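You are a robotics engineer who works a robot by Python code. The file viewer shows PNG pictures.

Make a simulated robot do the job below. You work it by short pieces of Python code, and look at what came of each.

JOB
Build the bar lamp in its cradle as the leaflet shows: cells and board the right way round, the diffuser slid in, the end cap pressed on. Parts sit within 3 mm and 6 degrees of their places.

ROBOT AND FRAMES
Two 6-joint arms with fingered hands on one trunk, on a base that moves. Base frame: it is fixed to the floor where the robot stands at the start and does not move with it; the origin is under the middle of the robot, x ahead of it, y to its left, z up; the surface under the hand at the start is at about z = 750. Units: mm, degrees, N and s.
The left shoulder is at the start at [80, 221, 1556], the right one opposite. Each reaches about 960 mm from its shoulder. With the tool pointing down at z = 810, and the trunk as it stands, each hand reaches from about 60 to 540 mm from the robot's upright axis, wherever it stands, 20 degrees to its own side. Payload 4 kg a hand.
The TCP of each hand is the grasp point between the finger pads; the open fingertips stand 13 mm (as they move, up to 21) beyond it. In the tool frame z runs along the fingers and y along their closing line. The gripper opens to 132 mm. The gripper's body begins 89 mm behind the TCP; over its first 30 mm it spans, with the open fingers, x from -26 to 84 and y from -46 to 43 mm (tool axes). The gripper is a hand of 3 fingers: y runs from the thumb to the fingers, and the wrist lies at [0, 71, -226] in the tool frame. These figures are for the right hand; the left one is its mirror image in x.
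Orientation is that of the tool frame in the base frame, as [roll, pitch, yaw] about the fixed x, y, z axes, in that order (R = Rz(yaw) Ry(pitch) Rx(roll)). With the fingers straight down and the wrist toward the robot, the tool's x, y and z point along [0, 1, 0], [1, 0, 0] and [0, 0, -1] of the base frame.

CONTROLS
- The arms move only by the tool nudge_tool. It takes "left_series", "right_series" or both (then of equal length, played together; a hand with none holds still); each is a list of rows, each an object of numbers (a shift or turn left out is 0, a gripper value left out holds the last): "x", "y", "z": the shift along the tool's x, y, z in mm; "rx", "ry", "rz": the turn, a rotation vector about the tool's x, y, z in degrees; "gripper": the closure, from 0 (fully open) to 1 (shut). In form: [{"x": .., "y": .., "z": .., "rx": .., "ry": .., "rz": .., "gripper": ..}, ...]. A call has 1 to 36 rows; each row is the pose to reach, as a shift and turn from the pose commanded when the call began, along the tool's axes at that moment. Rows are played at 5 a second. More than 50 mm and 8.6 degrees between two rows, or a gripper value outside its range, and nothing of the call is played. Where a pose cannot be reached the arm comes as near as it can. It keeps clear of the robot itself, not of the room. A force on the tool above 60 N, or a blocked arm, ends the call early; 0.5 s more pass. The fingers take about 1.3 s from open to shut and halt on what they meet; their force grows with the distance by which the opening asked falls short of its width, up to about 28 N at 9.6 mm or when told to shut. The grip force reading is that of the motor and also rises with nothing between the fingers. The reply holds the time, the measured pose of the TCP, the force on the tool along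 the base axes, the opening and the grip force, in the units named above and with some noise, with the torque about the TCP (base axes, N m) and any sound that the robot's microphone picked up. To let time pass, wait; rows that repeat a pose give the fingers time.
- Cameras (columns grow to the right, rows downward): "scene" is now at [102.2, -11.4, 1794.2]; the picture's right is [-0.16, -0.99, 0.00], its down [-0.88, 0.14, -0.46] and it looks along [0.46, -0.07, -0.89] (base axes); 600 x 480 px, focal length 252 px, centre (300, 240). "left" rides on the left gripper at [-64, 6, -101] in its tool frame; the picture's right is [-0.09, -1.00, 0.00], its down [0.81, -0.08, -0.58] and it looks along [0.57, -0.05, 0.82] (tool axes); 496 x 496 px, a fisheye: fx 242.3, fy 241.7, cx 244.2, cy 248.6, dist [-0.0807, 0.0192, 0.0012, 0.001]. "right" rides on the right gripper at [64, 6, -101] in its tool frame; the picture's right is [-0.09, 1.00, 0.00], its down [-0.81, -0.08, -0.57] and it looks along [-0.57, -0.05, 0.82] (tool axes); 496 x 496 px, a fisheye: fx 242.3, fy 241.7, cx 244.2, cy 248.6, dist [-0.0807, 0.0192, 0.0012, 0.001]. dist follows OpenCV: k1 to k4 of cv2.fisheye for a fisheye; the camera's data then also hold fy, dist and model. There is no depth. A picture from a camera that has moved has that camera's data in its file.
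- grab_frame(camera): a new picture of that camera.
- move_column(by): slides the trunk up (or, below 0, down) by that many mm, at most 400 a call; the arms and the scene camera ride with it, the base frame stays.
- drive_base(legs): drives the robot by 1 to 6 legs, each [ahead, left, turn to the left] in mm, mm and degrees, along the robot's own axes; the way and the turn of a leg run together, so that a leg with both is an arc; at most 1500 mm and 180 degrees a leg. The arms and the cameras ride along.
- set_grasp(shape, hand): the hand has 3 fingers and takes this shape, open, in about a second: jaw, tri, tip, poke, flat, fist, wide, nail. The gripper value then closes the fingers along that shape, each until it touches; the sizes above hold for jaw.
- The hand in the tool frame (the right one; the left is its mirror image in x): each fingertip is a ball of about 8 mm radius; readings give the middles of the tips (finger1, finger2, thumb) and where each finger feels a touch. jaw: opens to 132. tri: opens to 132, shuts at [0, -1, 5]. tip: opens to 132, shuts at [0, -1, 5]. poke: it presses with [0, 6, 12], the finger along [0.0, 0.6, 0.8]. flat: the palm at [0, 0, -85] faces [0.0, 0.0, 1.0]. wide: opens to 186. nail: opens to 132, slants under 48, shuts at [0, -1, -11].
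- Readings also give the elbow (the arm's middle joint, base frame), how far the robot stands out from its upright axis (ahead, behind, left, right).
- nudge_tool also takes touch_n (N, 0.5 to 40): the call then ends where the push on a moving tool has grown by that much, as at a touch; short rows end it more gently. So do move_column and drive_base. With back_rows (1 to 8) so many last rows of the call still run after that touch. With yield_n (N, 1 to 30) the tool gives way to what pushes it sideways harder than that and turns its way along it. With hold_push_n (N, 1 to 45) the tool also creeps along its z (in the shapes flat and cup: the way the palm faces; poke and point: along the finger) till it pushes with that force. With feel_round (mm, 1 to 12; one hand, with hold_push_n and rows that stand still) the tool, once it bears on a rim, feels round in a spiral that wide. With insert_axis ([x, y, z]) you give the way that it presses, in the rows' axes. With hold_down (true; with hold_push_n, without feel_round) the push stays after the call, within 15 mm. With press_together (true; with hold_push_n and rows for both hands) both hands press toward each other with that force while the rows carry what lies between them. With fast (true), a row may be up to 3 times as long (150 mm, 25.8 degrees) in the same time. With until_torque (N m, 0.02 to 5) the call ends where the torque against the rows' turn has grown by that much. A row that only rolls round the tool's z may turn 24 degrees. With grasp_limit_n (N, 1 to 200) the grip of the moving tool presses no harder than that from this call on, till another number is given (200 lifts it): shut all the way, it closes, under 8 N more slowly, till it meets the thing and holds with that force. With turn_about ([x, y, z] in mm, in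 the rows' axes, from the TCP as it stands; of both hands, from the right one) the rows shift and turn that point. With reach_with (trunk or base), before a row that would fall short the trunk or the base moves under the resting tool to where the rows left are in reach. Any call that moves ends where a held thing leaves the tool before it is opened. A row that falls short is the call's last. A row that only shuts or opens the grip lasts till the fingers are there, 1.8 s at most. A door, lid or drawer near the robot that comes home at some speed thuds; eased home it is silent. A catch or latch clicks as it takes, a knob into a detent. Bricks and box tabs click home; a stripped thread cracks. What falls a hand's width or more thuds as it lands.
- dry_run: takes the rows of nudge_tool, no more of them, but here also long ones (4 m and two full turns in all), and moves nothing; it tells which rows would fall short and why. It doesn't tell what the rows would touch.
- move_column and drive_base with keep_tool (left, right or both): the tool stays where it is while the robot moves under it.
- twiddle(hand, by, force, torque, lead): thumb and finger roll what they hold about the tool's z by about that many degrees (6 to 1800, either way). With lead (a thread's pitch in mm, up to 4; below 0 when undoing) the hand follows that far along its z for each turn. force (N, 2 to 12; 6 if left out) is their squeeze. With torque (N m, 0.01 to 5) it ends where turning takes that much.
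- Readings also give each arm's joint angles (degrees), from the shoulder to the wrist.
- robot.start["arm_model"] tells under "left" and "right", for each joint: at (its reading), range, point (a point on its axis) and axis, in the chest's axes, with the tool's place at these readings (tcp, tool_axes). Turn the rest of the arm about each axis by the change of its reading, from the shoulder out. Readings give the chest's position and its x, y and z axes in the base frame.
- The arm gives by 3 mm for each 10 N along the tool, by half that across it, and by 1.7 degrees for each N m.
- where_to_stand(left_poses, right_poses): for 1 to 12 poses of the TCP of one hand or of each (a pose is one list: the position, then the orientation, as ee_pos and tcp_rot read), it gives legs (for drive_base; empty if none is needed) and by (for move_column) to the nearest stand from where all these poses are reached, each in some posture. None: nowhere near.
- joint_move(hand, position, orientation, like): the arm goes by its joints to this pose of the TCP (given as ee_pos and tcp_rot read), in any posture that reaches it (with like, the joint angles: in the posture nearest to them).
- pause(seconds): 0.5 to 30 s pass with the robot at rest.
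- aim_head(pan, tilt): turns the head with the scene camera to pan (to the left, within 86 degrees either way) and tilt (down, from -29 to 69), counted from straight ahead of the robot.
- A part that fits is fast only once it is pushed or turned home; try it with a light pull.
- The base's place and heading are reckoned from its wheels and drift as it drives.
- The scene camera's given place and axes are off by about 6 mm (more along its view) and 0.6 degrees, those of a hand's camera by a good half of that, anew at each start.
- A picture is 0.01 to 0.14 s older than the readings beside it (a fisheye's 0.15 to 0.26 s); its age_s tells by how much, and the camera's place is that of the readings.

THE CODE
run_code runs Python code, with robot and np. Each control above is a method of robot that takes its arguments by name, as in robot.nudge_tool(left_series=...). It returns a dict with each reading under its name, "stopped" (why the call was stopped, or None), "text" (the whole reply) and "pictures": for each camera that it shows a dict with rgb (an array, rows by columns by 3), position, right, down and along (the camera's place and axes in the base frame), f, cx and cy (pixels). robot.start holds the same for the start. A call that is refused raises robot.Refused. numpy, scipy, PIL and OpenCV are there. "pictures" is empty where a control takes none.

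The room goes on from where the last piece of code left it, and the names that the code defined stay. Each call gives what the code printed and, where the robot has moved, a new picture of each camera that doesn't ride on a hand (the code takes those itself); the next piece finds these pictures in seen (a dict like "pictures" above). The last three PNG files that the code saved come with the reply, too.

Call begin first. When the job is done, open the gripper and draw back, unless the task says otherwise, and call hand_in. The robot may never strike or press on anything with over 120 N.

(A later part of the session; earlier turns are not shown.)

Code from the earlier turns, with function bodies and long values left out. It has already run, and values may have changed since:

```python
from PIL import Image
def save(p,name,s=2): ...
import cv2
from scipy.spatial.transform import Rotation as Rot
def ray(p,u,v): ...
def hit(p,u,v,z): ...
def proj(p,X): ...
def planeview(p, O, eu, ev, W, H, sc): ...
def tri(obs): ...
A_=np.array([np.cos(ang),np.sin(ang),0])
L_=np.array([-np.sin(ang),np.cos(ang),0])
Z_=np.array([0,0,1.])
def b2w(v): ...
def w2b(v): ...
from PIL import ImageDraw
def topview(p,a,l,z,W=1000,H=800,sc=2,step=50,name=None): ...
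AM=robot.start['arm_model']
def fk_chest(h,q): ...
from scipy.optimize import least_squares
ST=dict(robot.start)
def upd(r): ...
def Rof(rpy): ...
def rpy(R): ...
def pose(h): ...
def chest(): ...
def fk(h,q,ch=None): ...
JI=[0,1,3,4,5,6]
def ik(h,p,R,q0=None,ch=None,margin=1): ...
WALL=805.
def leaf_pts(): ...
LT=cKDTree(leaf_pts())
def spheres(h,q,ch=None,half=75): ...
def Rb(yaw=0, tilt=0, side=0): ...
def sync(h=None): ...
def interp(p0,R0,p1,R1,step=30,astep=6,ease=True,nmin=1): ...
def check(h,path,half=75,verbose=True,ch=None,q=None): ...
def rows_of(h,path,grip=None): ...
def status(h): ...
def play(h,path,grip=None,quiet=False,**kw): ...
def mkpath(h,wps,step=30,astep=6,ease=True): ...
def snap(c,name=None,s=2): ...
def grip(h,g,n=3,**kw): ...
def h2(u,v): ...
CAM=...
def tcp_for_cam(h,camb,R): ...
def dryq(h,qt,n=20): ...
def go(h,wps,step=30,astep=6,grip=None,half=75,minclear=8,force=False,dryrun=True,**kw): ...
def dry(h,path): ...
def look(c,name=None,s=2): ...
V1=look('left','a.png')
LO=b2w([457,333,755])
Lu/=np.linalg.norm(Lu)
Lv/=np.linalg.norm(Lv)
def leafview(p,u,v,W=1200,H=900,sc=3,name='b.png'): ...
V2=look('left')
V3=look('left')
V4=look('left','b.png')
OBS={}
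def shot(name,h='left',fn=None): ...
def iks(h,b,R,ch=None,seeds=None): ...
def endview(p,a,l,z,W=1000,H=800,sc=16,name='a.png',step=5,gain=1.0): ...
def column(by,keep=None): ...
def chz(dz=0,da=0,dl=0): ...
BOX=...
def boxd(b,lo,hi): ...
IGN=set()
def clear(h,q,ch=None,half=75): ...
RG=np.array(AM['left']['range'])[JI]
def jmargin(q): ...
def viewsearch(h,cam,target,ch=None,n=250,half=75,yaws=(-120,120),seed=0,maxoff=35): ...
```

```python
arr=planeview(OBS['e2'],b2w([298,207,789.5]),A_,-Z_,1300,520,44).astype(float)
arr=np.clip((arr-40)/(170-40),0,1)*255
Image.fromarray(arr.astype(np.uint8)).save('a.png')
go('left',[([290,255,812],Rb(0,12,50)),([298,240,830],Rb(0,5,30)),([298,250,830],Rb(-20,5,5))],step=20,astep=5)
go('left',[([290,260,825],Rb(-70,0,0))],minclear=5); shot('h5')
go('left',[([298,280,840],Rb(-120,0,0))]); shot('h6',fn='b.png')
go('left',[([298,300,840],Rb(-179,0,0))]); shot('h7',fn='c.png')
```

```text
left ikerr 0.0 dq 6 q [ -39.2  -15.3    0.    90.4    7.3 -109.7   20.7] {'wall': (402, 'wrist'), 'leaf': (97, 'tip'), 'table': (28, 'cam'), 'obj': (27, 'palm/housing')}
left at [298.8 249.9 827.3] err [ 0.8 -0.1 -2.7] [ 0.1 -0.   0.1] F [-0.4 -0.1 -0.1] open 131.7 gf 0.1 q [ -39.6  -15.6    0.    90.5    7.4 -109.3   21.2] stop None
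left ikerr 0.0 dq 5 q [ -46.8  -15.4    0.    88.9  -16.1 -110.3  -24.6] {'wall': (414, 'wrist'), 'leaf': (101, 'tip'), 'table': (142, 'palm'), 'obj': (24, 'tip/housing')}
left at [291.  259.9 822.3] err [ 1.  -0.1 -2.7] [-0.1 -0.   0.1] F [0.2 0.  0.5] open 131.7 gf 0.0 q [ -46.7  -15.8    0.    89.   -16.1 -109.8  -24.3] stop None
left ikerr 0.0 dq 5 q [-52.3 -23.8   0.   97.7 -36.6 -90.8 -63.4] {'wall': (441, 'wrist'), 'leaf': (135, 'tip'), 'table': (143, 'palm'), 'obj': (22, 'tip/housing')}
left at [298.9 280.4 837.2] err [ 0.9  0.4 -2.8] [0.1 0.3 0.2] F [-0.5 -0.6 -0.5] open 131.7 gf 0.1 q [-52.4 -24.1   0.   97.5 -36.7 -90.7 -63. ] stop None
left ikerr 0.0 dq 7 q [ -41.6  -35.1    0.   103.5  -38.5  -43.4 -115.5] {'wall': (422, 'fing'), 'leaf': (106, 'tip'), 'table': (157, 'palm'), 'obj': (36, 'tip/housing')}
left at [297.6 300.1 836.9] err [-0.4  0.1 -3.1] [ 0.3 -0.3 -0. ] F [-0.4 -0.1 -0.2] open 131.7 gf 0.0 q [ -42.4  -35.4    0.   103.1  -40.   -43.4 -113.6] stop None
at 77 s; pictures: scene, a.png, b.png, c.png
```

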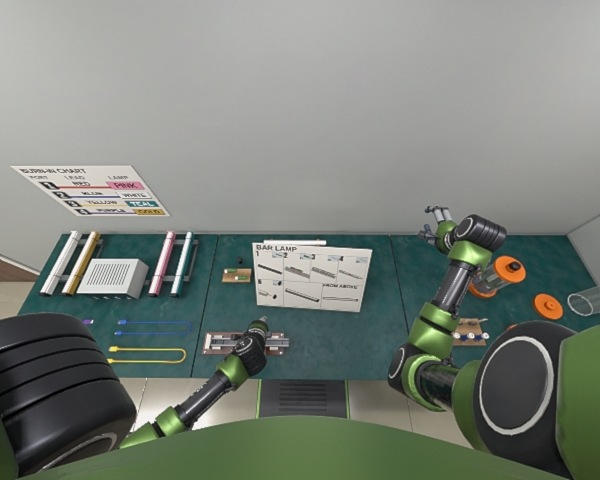

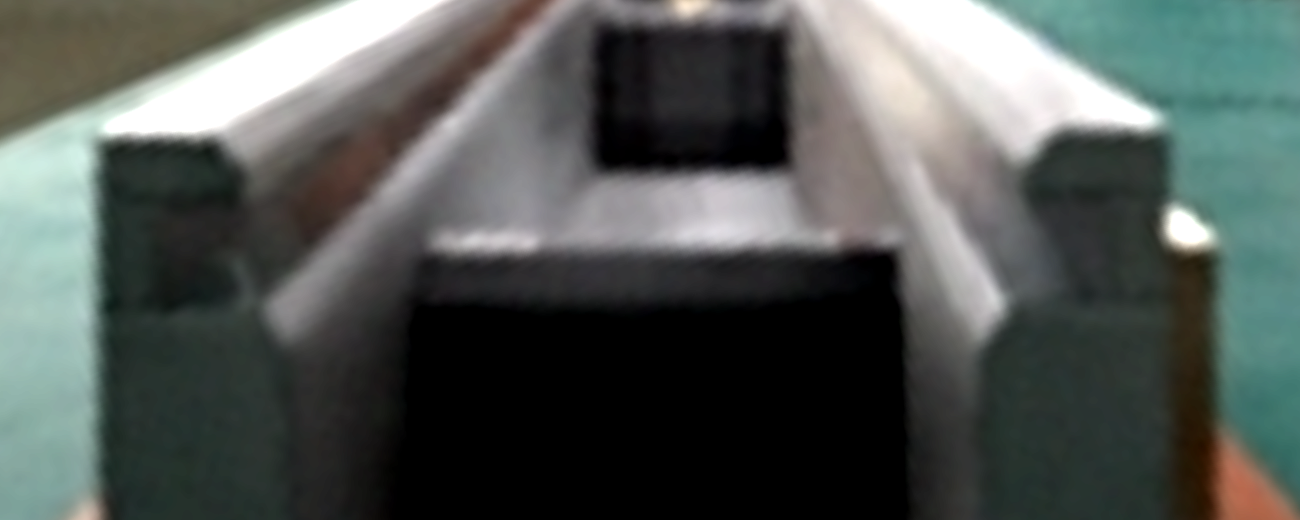

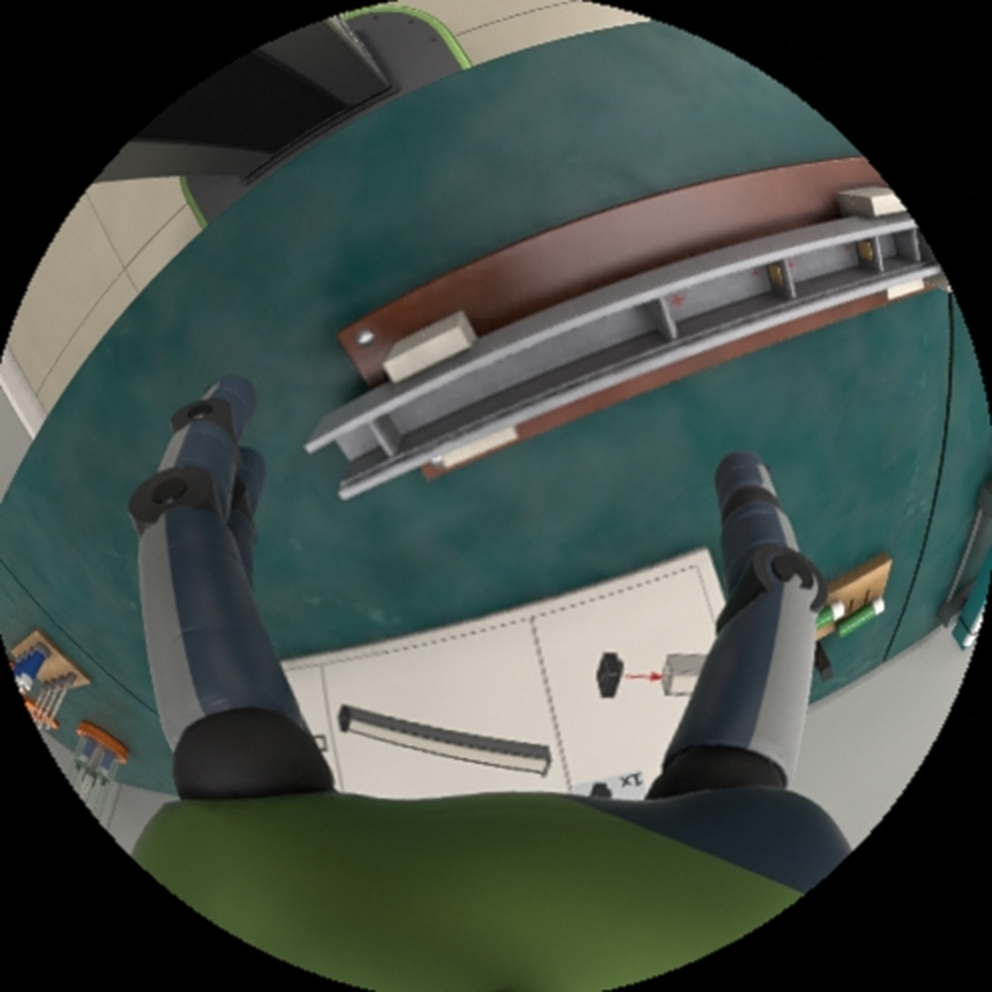

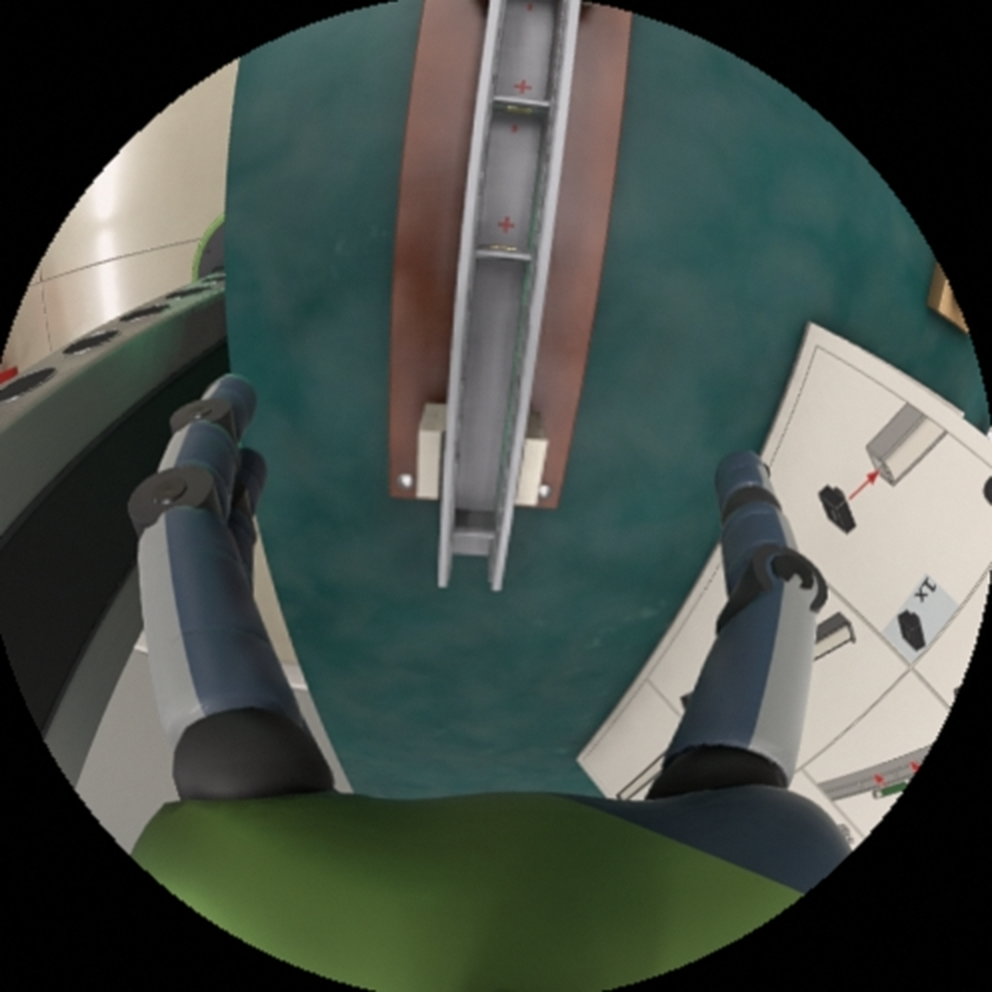

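```python
for n,p in (('V1',V1),('V2',V2),('V3',V3),('V4',V4)): p['hand']='left'; OBS[n]=p
DEL={'left':np.zeros(6),'right':np.zeros(6)}
def corr(p,d=None,extra=None):
    d=DEL[p.get('hand','left')] if d is None else d
    if extra is not None: d=d+extra
    M=np.stack([p['right'],p['down'],p['along']],1)
    U,_,Vt=np.linalg.svd(M); M=U@Vt
    M2=M@Rot.from_rotvec(np.radians(d[3:])).as_matrix()
    q=dict(p); q['position']=p['position']+M@d[:3]; q['right'],q['down'],q['along']=M2.T
    return q
yy,xx=np.mgrid[0:496,0:496]
def handmask_open():
    m=(np.hypot(xx-244,yy-248)<240).astype(np.uint8)
    for poly in ([(60,255),(85,200),(108,183),(132,190),(138,235),(135,300),(172,400),(80,405)],[(353,222),(385,222),(418,290),(410,400),(318,400)],[(0,392),(496,388),(496,496),(0,496)]):
        cv2.fillPoly(m,[np.array(poly,np.int32)],0)
    return m
MASK=handmask_open()
def gray(a): return cv2.cvtColor(a,cv2.COLOR_RGB2GRAY).astype(np.float32)
def subpix(c):
    iy,ix=np.unravel_index(np.argmax(c),c.shape)
    if not(0<ix<c.shape[1]-1 and 0<iy<c.shape[0]-1): return None
    dx=(c[iy,ix-1]-c[iy,ix+1])/(2*(c[iy,ix-1]-2*c[iy,ix]+c[iy,ix+1])); dy=(c[iy-1,ix]-c[iy+1,ix])/(2*(c[iy-1,ix]-2*c[iy,ix]+c[iy+1,ix]))
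    return ix+dx,iy+dy,c[iy,ix]
def visible(p,X,eu,ev,r,mask):
    C=np.array([X+eu*a*r+ev*b*r for a in(-1,0,1) for b in(-1,0,1)]); uv=proj(p,C)
    if uv.min()<0 or uv.max()>494: return False
    n=np.cross(eu,ev); d=(X-p['position']); d/=np.linalg.norm(d)
    return mask[uv[:,1].astype(int),uv[:,0].astype(int)].all() and abs(d@n)>0.4
def track(names,X,eu,ev,r=9,srch=7,sc=3,thr=.85,chan=gray,mask=None):
    mask=MASK if mask is None else mask
    vs=[n for n in names if visible(corr(OBS[n]),X,eu,ev,r+2,mask)]
    if len(vs)<2: return None
    vs.sort(key=lambda n:np.linalg.norm(OBS[n]['position']-X))
    T=cv2.GaussianBlur(chan(planeview(corr(OBS[vs[0]]),X,eu,ev,2*r*sc,2*r*sc,sc)),(0,0),1.5)
    out=[(vs[0],proj(corr(OBS[vs[0]]),X))]
    for n in vs[1:]:
        p=corr(OBS[n]); I=cv2.GaussianBlur(chan(planeview(p,X,eu,ev,2*(r+srch)*sc,2*(r+srch)*sc,sc)),(0,0),1.)
        s_=subpix(cv2.matchTemplate(I,T,cv2.TM_CCOEFF_NORMED))
        if s_ and s_[2]>thr: out.append((n,proj(p,X+eu*(s_[0]/sc-srch)+ev*(s_[1]/sc-srch))))
    return out if len(out)>1 else None
def leaf_feats(names):
    F=[]
    for n in ('V1','V3','V4'):
        I=gray(planeview(corr(OBS[n]),LO+Lu*212+Lv*150,Lu,-Lv,848,600,2))
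        for x,y in cv2.goodFeaturesToTrack(cv2.GaussianBlur(I,(0,0),2),120,0.01,20,blockSize=15)[:,0]:
            X=LO+Lu*(x/2)+Lv*(300-y/2)
            if not(12<x/2<412 and 12<y/2<288) or not visible(corr(OBS[n]),X,Lu,-Lv,12,MASK): continue
            if any(np.linalg.norm(X-f[0])<10 for f in F): continue
            t=track(names,X,Lu,-Lv)
            if t: F.append((X,t))
    return F
names=list(OBS)
F=leaf_feats(names); print(len(F),[len(f[1]) for f in F])
red=lambda a:a[...,0].astype(np.float32)-a[...,1].astype(np.float32)
for n in('h1','h7'): 
    for uv in ({'h1':[(531,114),(517,256)],'h7':[(506,225),(522,87)]}[n]): print(n,w2b(hit(OBS[n],*h2(*uv),771)))
```

```text
59 [3, 3, 3, 3, 4, 2, 4, 4, 3, 3, 4, 4, 3, 4, 3, 3, 3, 3, 3, 2, 3, 3, 3, 3, 2, 3, 4, 4, 3, 3, 3, 3, 3, 3, 4, 4, 3, 3, 4, 3, 2, 2, 3, 2, 3, 2, 2, 2, 4, 3, 2, 5, 4, 4, 4, 5, 5, 4, 4]
h1 [295.2 357.4 771. ]
h1 [294.5 412.4 771. ]
h7 [298.5 360.2 771. ]
h7 [297.6 415.8 771. ]
at 77 s; pictures: none, as the robot has not moved
```

```python
hs=['h1','h2','h3','h4','h5','h6','h7']
def cradle_feats():
    G={}
    for n,b in (('plusR',[296.8,358.8,771]),('plusL',[296,414,771])):
        t=track(hs,b2w(b),-L_,-A_,r=4,srch=5,sc=6,thr=.7,chan=red)
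        if t: G[n]=(b2w(b),t)
    return G
G=cradle_feats()
man={'scrFR':{'e1':(391,299),'e2':(386,192),'h4':(417,403),'h2':(447,38),'h7':(545,491)},
     'scrNR':{'e1':(620,318),'e2':(685,319),'h4':(569,413),'h2':(618,58),'h7':(406,481),'h6':(366,338)},
     'plFR':{'e1':(361,279),'e2':(351,159),'h4':(398,380),'h2':(429,21),'h7':(557,508),'h6':(430,479)},
     'plNR':{'e1':(654,303),'e2':(741,320),'h4':(587,393),'h2':(637,44),'h7':(390,496),'h6':(337,332)},
     'topF':{'e1':(441,383),'e2':(372,352),'h4':(458,366),'h7':(501,590),'h6':(343,499)},
     'topN':{'e1':(581,396),'e2':(588,440),'h4':(542,376),'h7':(439,586),'h6':(305,446)},
     'botF':{'e1':(452,280),'e2':(457,189),'h4':(463,348)},
     'botN':{'e1':(579,290),'e2':(648,270),'h4':(536,354)}}
for k,v in man.items():
    t=[(n,np.array(h2(*uv))) for n,uv in v.items()]
    G[k]=(tri([(OBS[n],*uv) for n,uv in t])[0],t)
from scipy.sparse import lil_matrix
def BA(feats,hand='left',sp=.4,sr=.1,d0=None):
    views=sorted({n for f in feats for n,_ in f[1]}); vi={n:i for i,n in enumerate(views)}; nv=len(views)
    byv={n:([],[]) for n in views}
    for j,f in enumerate(feats):
        for n,uv in f[1]: byv[n][0].append(j); byv[n][1].append(uv)
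    def f(x):
        d=x[:6]; E=x[6:6+6*nv].reshape(nv,6); X=x[6+6*nv:].reshape(-1,3); r=[]
        for n in views:
            r.append(((proj(corr(OBS[n],d,E[vi[n]]),X[byv[n][0]])-np.array(byv[n][1]))/.35).ravel())
        r.append((E/np.array([sp]*3+[sr]*3)).ravel()); r.append(d/np.array([3,3,4,.5,.5,.5]))
        return np.concatenate(r)
    x0=np.r_[DEL[hand],np.zeros(6*nv),np.concatenate([f_[0] for f_ in feats])]
    s=least_squares(f,x0,loss='soft_l1',max_nfev=40)
    cov=np.linalg.inv(s.jac.T@s.jac)
    print('rms',np.sqrt(np.mean(s.fun**2)),'d',s.x[:6].round(2).tolist(),'sd',np.sqrt(np.diag(cov)[:6]).round(2).tolist())
    E=s.x[6:6+6*nv].reshape(nv,6)
    return s.x[:6],dict(zip(views,E)),s.x[6+6*nv:].reshape(-1,3)
feats=list(G.values())+F
d,E,X=BA(feats)
for n,e in E.items(): print(n,e.round(2).tolist())
for k,x in zip(G,X): print(k,w2b(x),[n for n,_ in G[k][1]])
```

```text
rms 1.4952767114026564 d [-2.76, 2.63, -2.42, -0.08, 0.41, 0.29] sd [0.31, 0.46, 0.44, 0.09, 0.09, 0.08]
V1 [-0.39, -0.32, -0.85, 0.02, -0.02, 0.0]
V2 [0.8, 0.07, -0.13, 0.01, 0.03, 0.04]
V3 [-0.27, 0.11, -0.2, -0.05, -0.07, 0.04]
V4 [-0.01, -0.25, -0.31, 0.07, -0.03, 0.06]
e1 [-0.4, 0.02, 0.51, 0.07, 0.68, 0.03]
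e2 [0.24, -1.65, -0.08, 0.03, 0.02, 0.19]
h1 [-0.44, 0.11, 0.05, -0.02, -0.05, -0.03]
h2 [0.13, 0.16, 0.64, -0.25, 0.06, -0.08]
h3 [0.3, -0.25, 0.04, 0.06, 0.07, -0.03]
h4 [0.14, 0.68, 0.02, -0.07, 0.03, -0.06]
h5 [-0.41, 0.05, 0.02, 0.01, -0.15, -0.0]
h6 [0.32, 1.05, -0.24, -0.09, 0.04, 0.0]
h7 [0.03, -0.12, 1.94, 0.03, -0.09, -0.07]
plusR [295.4 356.7 772.8] ['h7', 'h1', 'h6', 'h3']
plusL [297.8 415.5 773.8] ['h1', 'h7', 'h2', 'h6', 'h4']
scrFR [330.6 240.4 757. ] ['e1', 'e2', 'h4', 'h2', 'h7']
scrNR [266.1 239.5 756.8] ['e1', 'e2', 'h4', 'h2', 'h7', 'h6']
plFR [338.2 231.2 756.3] ['e1', 'e2', 'h4', 'h2', 'h7', 'h6']
plNR [258.7 229.6 755.2] ['e1', 'e2', 'h4', 'h2', 'h7', 'h6']
topF [312.6 210.1 793.2] ['e1', 'e2', 'h4', 'h7', 'h6']
topN [285.5 210.3 793.1] ['e1', 'e2', 'h4', 'h7', 'h6']
botF [312.6 211.  768.5] ['e1', 'e2', 'h4']
botN [285.4 211.1 767.8] ['e1', 'e2', 'h4']
at 77 s; pictures: none, as the robot has not moved
```

```python
def resid(feats,keys,d,E,X,thr=0):
    for k,f,x in zip(keys,feats,X):
        rr=[(n,(proj(corr(OBS[n],d,E[n]),x)-uv).round(1).tolist()) for n,uv in f[1]]
        if max(np.abs(r[1]).max() for r in rr)>thr: print(k,w2b(x),rr)
resid(feats,list(G)+list(range(len(F))),d,E,X,0.9)
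XL=X[len(G):]; c=XL.mean(0); nrm=np.linalg.svd(XL-c)[2][2]; print('leaf plane',w2b(c),w2b(nrm).round(3).tolist(),np.std((XL-c)@nrm),(LO-c)@nrm, w2b(np.cross(Lu,Lv)).round(3).tolist())
```

```text
plusR [295.4 356.7 772.8] [('h7', [-0.0, 0.0]), ('h1', [-0.0, -0.1]), ('h6', [1.0, 0.1]), ('h3', [0.2, -0.4])]
scrFR [330.6 240.4 757. ] [('e1', [-0.3, -0.1]), ('e2', [1.0, 0.2]), ('h4', [-0.6, -0.0]), ('h2', [-0.1, 0.0]), ('h7', [-0.1, 0.2])]
31 [516.7 294.6 870.5] [('V4', [-0.0, -0.3]), ('V2', [-2.4, 0.4]), ('e1', [0.5, -1.4])]
32 [514.4 309.  871.2] [('V4', [0.1, -1.4]), ('V1', [-1.3, 0.4]), ('e1', [4.9, -0.1])]
34 [509.  222.2 873.2] [('V4', [0.4, -1.6]), ('V1', [-0.9, 4.7]), ('V2', [-0.2, -0.0]), ('h7', [-0.1, -0.1])]
35 [508.5 204.8 874.8] [('V1', [0.4, -3.4]), ('V2', [-0.0, -0.0]), ('h7', [0.6, -0.6]), ('V3', [-0.6, 3.0])]
37 [507.5 193.6 875.2] [('V1', [0.3, -3.4]), ('V2', [-0.1, 0.2]), ('h7', [0.7, -0.3])]
39 [504.9 185.2 876.5] [('V1', [-0.1, 0.1]), ('V2', [0.4, -0.5]), ('V3', [-0.3, 1.6])]
48 [504.8 148.7 873.1] [('V2', [-0.3, 0.5]), ('V1', [0.1, -3.7]), ('V3', [0.5, -3.0]), ('h5', [0.4, 0.2])]
leaf plane [507.7 157.2 876.9] [0.865, -0.046, -0.5] 1.4354840450878688 9.079186363529585 [-0.869, 0.053, 0.493]
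at 77 s; pictures: none, as the robot has not moved
```

```python
DEL['left']=d
nrm=nrm*np.sign(nrm@np.cross(Lu,Lv)); LO=LO-nrm*((LO-c)@nrm); Lu=Lu-nrm*(Lu@nrm); Lu/=np.linalg.norm(Lu); Lv=np.cross(nrm,Lu)
def leaf_feats(names):
    F=[]
    for n in ('V1','V3','V4','V2'):
        I=gray(planeview(corr(OBS[n]),LO+Lu*212+Lv*150,Lu,-Lv,848,600,2))
        for x,y in cv2.goodFeaturesToTrack(cv2.GaussianBlur(I,(0,0),3),150,0.003,16,blockSize=15)[:,0]:
            X=LO+Lu*(x/2)+Lv*(300-y/2)
            if not(8<x/2<416 and 8<y/2<292) or not visible(corr(OBS[n]),X,Lu,-Lv,12,MASK): continue
            if any(np.linalg.norm(X-f[0])<10 for f in F): continue
            t=track(names,X,Lu,-Lv,srch=4,thr=.88)
            if t: F.append((X,t))
    return F
F=leaf_feats(names); print(len(F))
G.update(cradle_feats())
def prune(feats,d,E,X,thr=.9):
    out=[]
    for f,x in zip(feats,X):
        if max(np.abs(proj(corr(OBS[n],d,E[n]),x)-uv).max() for n,uv in f[1])<thr: out.append((x,f[1]))
    return out
feats=list(G.values())+F
d,E,X=BA(feats)
F=prune(F,d,E,X[len(G):],.7); print(len(F))
feats=list(G.values())+F
d,E,X=BA(feats)
for n,e in E.items(): print(n,e.round(2).tolist(),sum(n in dict(f[1]) for f in feats))
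for k,x in zip(G,X): print(k,w2b(x))
print(w2b(LO))
```

```text
62
rms 0.9458140804257773 d [-2.54, 2.89, -2.02, -0.08, 0.37, 0.17] sd [0.31, 0.44, 0.41, 0.1, 0.08, 0.08]
58
rms 0.5938987404543508 d [-2.54, 2.78, -1.99, -0.1, 0.38, 0.17] sd [0.31, 0.44, 0.41, 0.1, 0.08, 0.08]
V1 [-0.45, 0.04, -0.49, 0.09, -0.01, 0.0] 42
V2 [0.66, -0.1, 0.02, -0.03, 0.03, 0.03] 53
V3 [-0.52, 0.09, -0.06, -0.01, -0.09, 0.02] 31
V4 [0.1, -0.17, -0.5, 0.04, 0.0, 0.03] 14
e1 [0.37, 0.25, -0.04, -0.02, 0.07, 0.01] 15
e2 [-0.15, -1.57, -0.02, 0.03, -0.01, 0.18] 9
h1 [-0.51, 0.04, -0.04, -0.0, -0.05, -0.05] 2
h2 [0.21, 0.21, 0.67, -0.14, 0.11, -0.13] 6
h3 [0.15, -0.48, 0.17, 0.11, 0.07, -0.03] 7
h4 [0.03, 0.87, 0.05, -0.1, -0.01, -0.04] 8
h5 [-0.55, -0.06, 0.01, 0.02, -0.1, 0.05] 11
h6 [0.29, 0.74, -0.25, -0.12, 0.08, 0.01] 14
h7 [0.05, -0.3, 1.59, 0.06, -0.08, -0.04] 16
plusR [296.6 357.9 771.6]
plusL [296.8 414.4 772.7]
scrFR [330.9 240.8 757.5]
scrNR [266.4 239.9 757.2]
plFR [338.4 231.6 756.6]
plNR [259.1 229.9 755.7]
topF [312.6 210.6 793.6]
topN [285.6 210.8 793.5]
botF [312.7 211.6 768.9]
botN [285.5 211.7 768.2]
[449.1 333.4 759.5]
at 77 s; pictures: none, as the robot has not moved
```

```python
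DEL['left']=d
def draw_tips(p,box,s=5,name='a.png',both=True):
    im=Image.fromarray(p['rgb']).crop(box); im=im.resize((im.width*s,im.height*s),Image.BICUBIC); dr=ImageDraw.Draw(im)
    tp,tR=p['tool']
    for pc,col in ((corr(p),(0,255,0)),(p,(255,0,0)))[:2 if both else 1]:
        for t in p['tips']:
            c=tp+tR@np.array(t); v=c-pc['position']; v/=np.linalg.norm(v); e1=np.cross(v,[0,0,1.]); e1/=np.linalg.norm(e1); e2=np.cross(v,e1)
            for th in np.linspace(0,6.28,40):
                u=(proj(pc,c+8*(e1*np.cos(th)+e2*np.sin(th)))-box[:2]+.5)*s; dr.ellipse([u[0]-1,u[1]-1,u[0]+1,u[1]+1],fill=col)
    im.save(name)
draw_tips(OBS['h3'],(80,170,410,280),4)
rs=[];cs=[]
for i in range(8):
    r=robot.pause(seconds=.5); p=snap('left'); rs.append(r['left_ee_pos']+r['left_tcp_rot']+r['left_ft_force']); cs.append(np.r_[p['position'],p['along']*57.3])
rs=np.array(rs); rs[:,3]%=360
print(np.std(rs,0).round(2).tolist(),np.std(cs,0).round(2).tolist()); print(r['text'])
```

```text
[0.0, 0.0, 0.0, 0.0, 0.0, 0.0, 0.26, 0.47, 0.47] [0.0, 0.0, 0.0, 0.0, 0.0, 0.0]
time_s: 81.0
left_ee_pos: [418.2, 61.2, 836.9]
left_tcp_rot: [-179.7, 0.3, -125.9]
left_ft_force: [0.1, -0.3, 0.8]
left_mean force: [-0.1, -0.13, -0.12]
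left_ft_torque: [-0.03, 0.01, 0.01]
left_opening: 131.7
left_grip_force: 0.0
left_shape: jaw
left_fingertips: [[-11.4, 73.2, 5.0], [13.0, 74.0, 4.9], [0.4, -74.3, 4.5]]
left_joint angles: [-42.4, -35.4, 0.0, 103.1, -40.0, -43.4, -113.6]
left_elbow: [297.3, 398.2, 1228.1]
right_ee_pos: [364.4, -575.9, 1119.6]
right_tcp_rot: [120.0, -0.1, 53.9]
right_ft_force: [0.1, 0.3, 0.9]
right_mean force: [-0.26, -0.32, -0.26]
right_ft_torque: [0.03, 0.0, 0.01]
right_opening: 39.2
right_grip_force: 0.1
right_shape: jaw
right_fingertips: [[11.3, 26.8, 5.5], [-12.2, 26.7, 6.0], [0.3, -29.1, 3.9]]
right_joint angles: [29.1, 1.8, 0.0, 113.6, 9.7, -97.7, -26.3]
right_elbow: [97.5, -187.0, 1180.5]
trunk travel left (down, up): [-808.0, 32.0]
robot x, y, heading: [141.2, 84.6, -36.2]
stands out: [597.0, 290.0, 426.0, 455.0]
chest position: [141.8, 82.9, 1555.8]
chest axes: [[0.8077, -0.5896, -0.0009], [0.5896, 0.8077, 0.0002], [0.0006, -0.0007, 1.0]]
head pan, tilt: [0.0, 60.0]
at 81 s; pictures: scene, a.png
```

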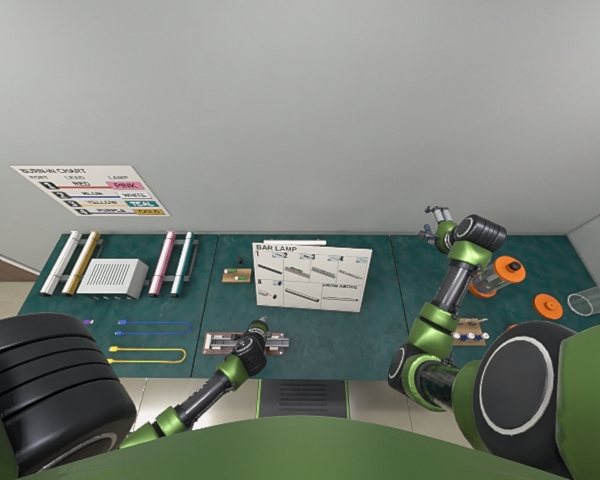

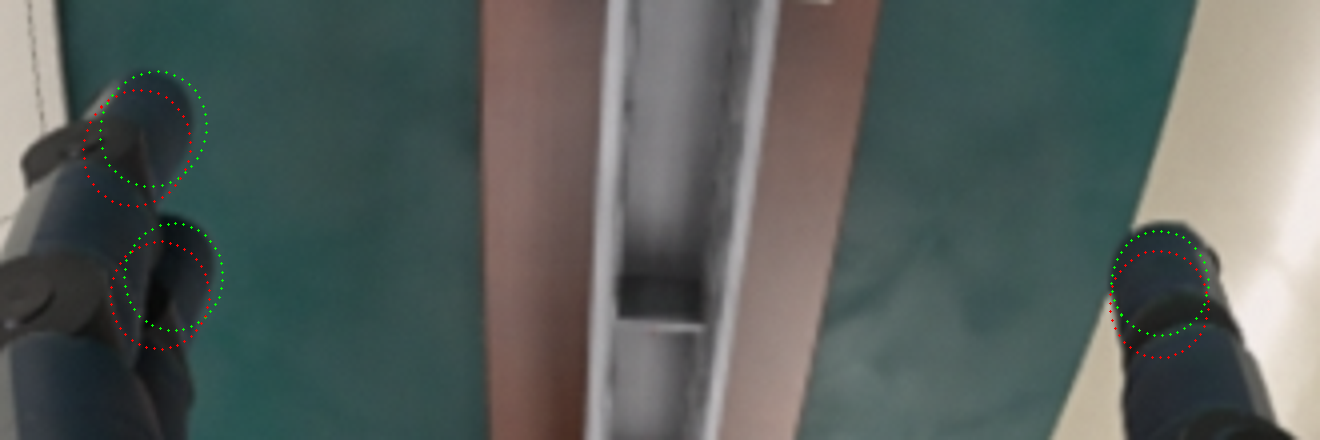

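```python
def shape(h,s):
    r=upd(robot.set_grasp(shape=s,hand=h)); return r
go('left',[([298,300,870],Rb(-179,0,0))])
ims=[]
for sh in ('tip','nail'):
    shape('left',sh); print(sh,ST['left_opening'],ST['left_fingertips'])
    for g in (0.6,0.7,0.8,0.87,0.93,1.0):
        grip('left',g,n=3,quiet=True); p=shot('tmp'); print(g,ST['left_opening'],ST['left_fingertips'],ST['left_grip_force'],w2b(pose('left')[0]))
        if g in(0.7,0.87,1.0): ims.append(p['rgb'][130:400,60:430])
Image.fromarray(np.vstack([np.hstack([ims[i],ims[i+3]]) for i in range(3)])).resize((1332,1458),Image.LANCZOS).save('a.png')
```

```text
left ikerr 0.0 dq 7 q [ -40.3  -37.2    0.   109.7  -35.4  -46.  -120.4] {'wall': (422, 'fing'), 'leaf': (119, 'tip'), 'table': (187, 'palm'), 'obj': (85, 'tip/housing')}
left at [297.6 299.1 868. ] err [-0.4 -0.9 -2. ] [ 0.3 -0.3 -0. ] F [-0.   0.7 -0.4] open 131.7 gf 0.2 q [ -42.9  -37.3    0.   109.4  -37.5  -47.1 -116.9] stop None
tip 131.7 [[-11.4, 73.2, 5.0], [13.0, 74.0, 4.9], [0.4, -74.3, 4.5]]
0.6 50.8 [[-11.9, 34.4, 5.8], [12.2, 34.2, 6.3], [0.8, -34.6, 4.4]] 0.1 [297.5 299.3 868.2]
0.7 39.2 [[-11.2, 27.8, 5.3], [11.8, 28.3, 5.0], [0.0, -29.4, 3.9]] 0.0 [297.5 299.3 868.2]
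0.8 26.6 [[-12.4, 20.0, 4.5], [12.1, 20.7, 5.0], [0.0, -22.0, 3.8]] 0.0 [297.5 299.3 868.2]
0.87 15.6 [[-11.8, 15.3, 5.3], [12.0, 16.6, 4.9], [-0.2, -17.4, 4.8]] 0.0 [297.5 299.3 868.2]
0.93 9.9 [[-12.5, 12.7, 5.1], [13.2, 13.2, 4.9], [-0.6, -13.4, 4.7]] 0.0 [297.5 299.3 868.2]
1.0 0.0 [[-12.4, 0.3, 3.0], [11.9, 0.2, 2.9], [0.5, -0.1, 0.0]] 27.9 [297.5 299.3 868.2]
nail 131.3 [[-12.4, 67.4, 7.6], [11.6, 67.7, 8.1], [0.7, -70.8, 4.5]]
0.6 53.0 [[-12.1, 33.3, -8.5], [12.2, 34.1, -8.2], [0.9, -35.1, -8.3]] 0.0 [297.5 299.3 868.2]
0.7 39.0 [[-11.6, 28.5, -10.2], [12.4, 27.8, -11.1], [0.1, -29.5, -11.2]] 0.2 [297.5 299.3 868.2]
0.8 25.7 [[-11.9, 21.6, -9.3], [12.3, 20.8, -10.2], [0.0, -22.1, -12.5]] 0.0 [297.5 299.3 868.2]
0.87 17.8 [[-12.1, 15.9, -10.7], [12.5, 15.5, -11.9], [-0.4, -17.9, -11.3]] 0.0 [297.5 299.3 868.2]
0.93 8.8 [[-12.2, 12.7, -11.2], [12.9, 13.3, -11.5], [-0.7, -14.0, -12.1]] 0.1 [297.5 299.3 868.2]
1.0 0.0 [[-11.6, 3.0, -11.1], [11.2, 3.0, -10.6], [-0.4, -2.3, -13.7]] 27.6 [297.5 299.3 868.2]
at 108 s; pictures: scene, a.png
```

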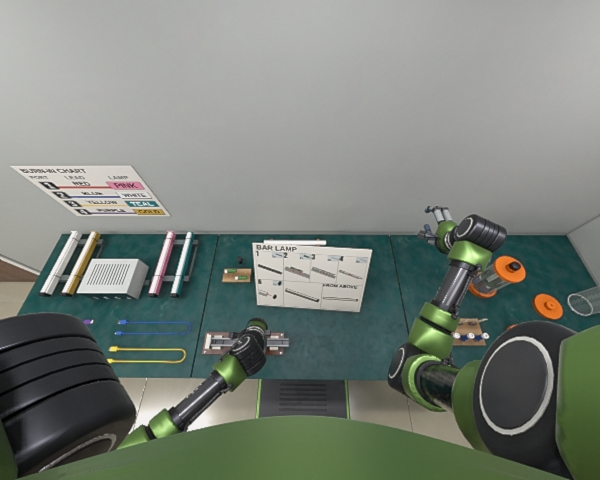

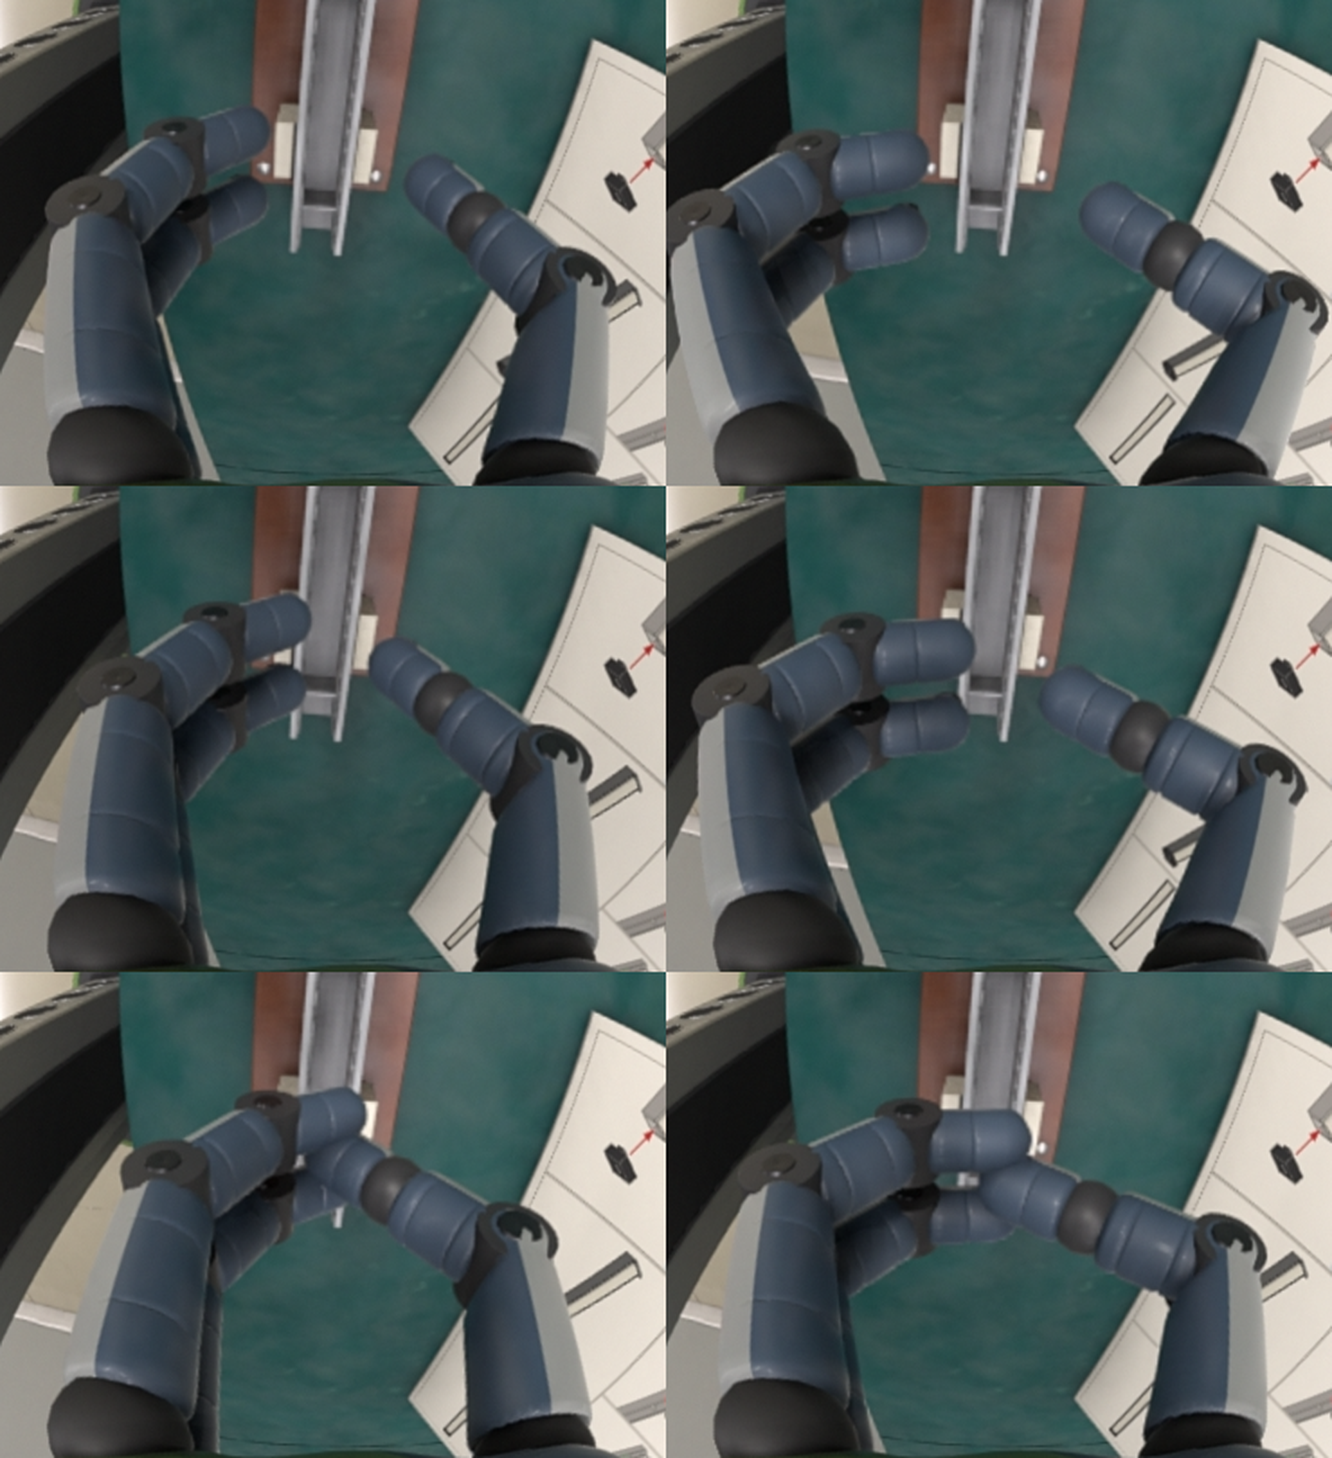

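```python
shape('left','jaw')
def C(n): return corr(OBS[n])
def CE(n): return corr(OBS[n],None,E[n])
endview(CE('e2'),299,211,782,sc=24,gain=1.5,step=2,name='a.png')
ims=[topview(C(n),298,400,786,1400,300,7,step=10) for n in('h1','h2','h7','h6')]
Image.fromarray(np.vstack(ims)).save('b.png')
```

```text
at 111 s; pictures: scene, a.png, b.png
```

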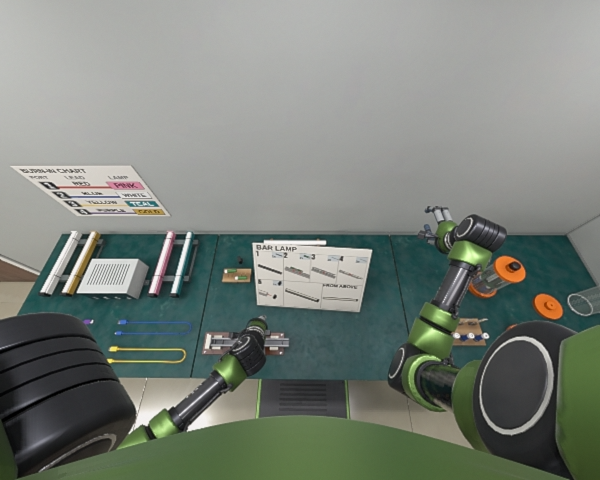

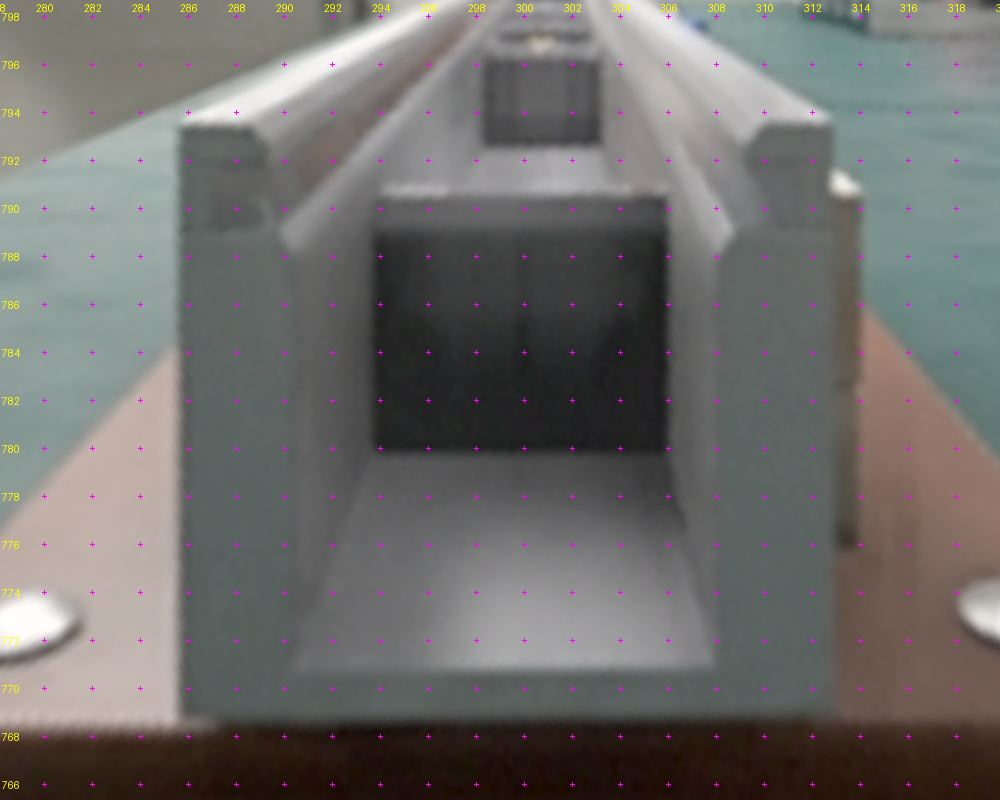

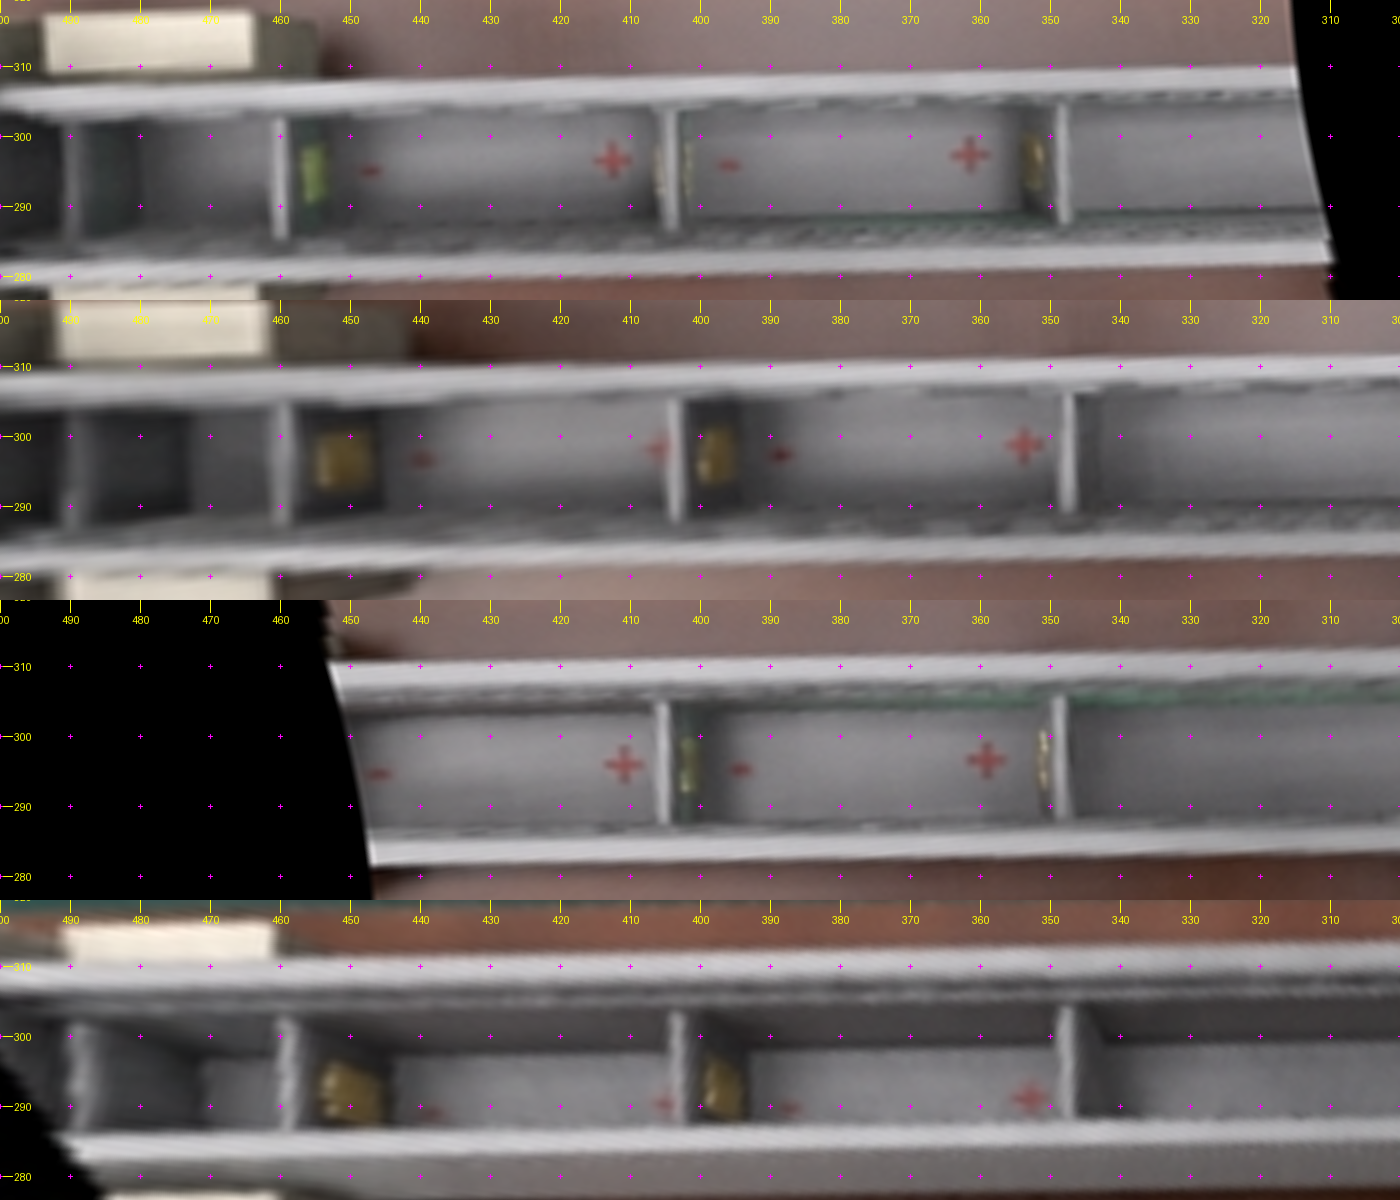

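```python
go('left',[([310,300,850],Rb(-120,10)),([350,340,860],Rb(-60,20)),([420,440,870],Rb(0,20))])
go('left',[([575,470,850],Rb(0,20))]); shot('t1',fn='a.png')
go('left',[([640,480,860],Rb(0,30))]); shot('t2',fn='b.png')
```

```text
left ikerr 0.0 dq 5 q [  12.8  -14.1    0.    97.4   -4.8 -102.9  -13.9] {'wall': (304, 'tip'), 'leaf': (67, 'tip'), 'table': (165, 'palm'), 'obj': (28, 'tip/housing')}
left at [420.4 439.  867.2] err [ 0.4 -1.  -2.8] [-0.1  0.1 -0.1] F [-0.2 -0.6  0.7] open 131.6 gf 0.0 q [  12.8  -14.4    0.    97.7   -4.7 -102.8  -14. ] stop None
left ikerr 0.0 dq 6 q [ 11.8  11.5   0.   66.1  -4.4 -97.3 -12.4] {'wall': (149, 'tip'), 'leaf': (51, 'cam'), 'table': (160, 'palm'), 'obj': (45, 'tip/tray')}
left at [574.4 468.8 849.8] err [-0.6 -1.2 -0.2] [ 0.   0.1 -0. ] F [ 0.4 -0.1  0.4] open 131.6 gf 0.0 q [ 11.8  10.8   0.   67.2  -4.2 -97.6 -12.5] stop None
left ikerr 0.0 dq 4 q [ 12.3  15.9   0.   60.7  -2.3 -86.4 -12.7] {'wall': (89, 'tip'), 'leaf': (51, 'cam'), 'table': (160, 'palm'), 'obj': (24, 'tip/tray')}
left at [639.8 478.5 858.3] err [-0.2 -1.5 -1.7] [ 0.1  0.2 -0.2] F [-0.9  0.5  0.9] open 131.6 gf 0.0 q [ 12.3  15.2   0.   61.9  -2.4 -87.  -12.9] stop None
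at 124 s; pictures: scene, a.png, b.png
```

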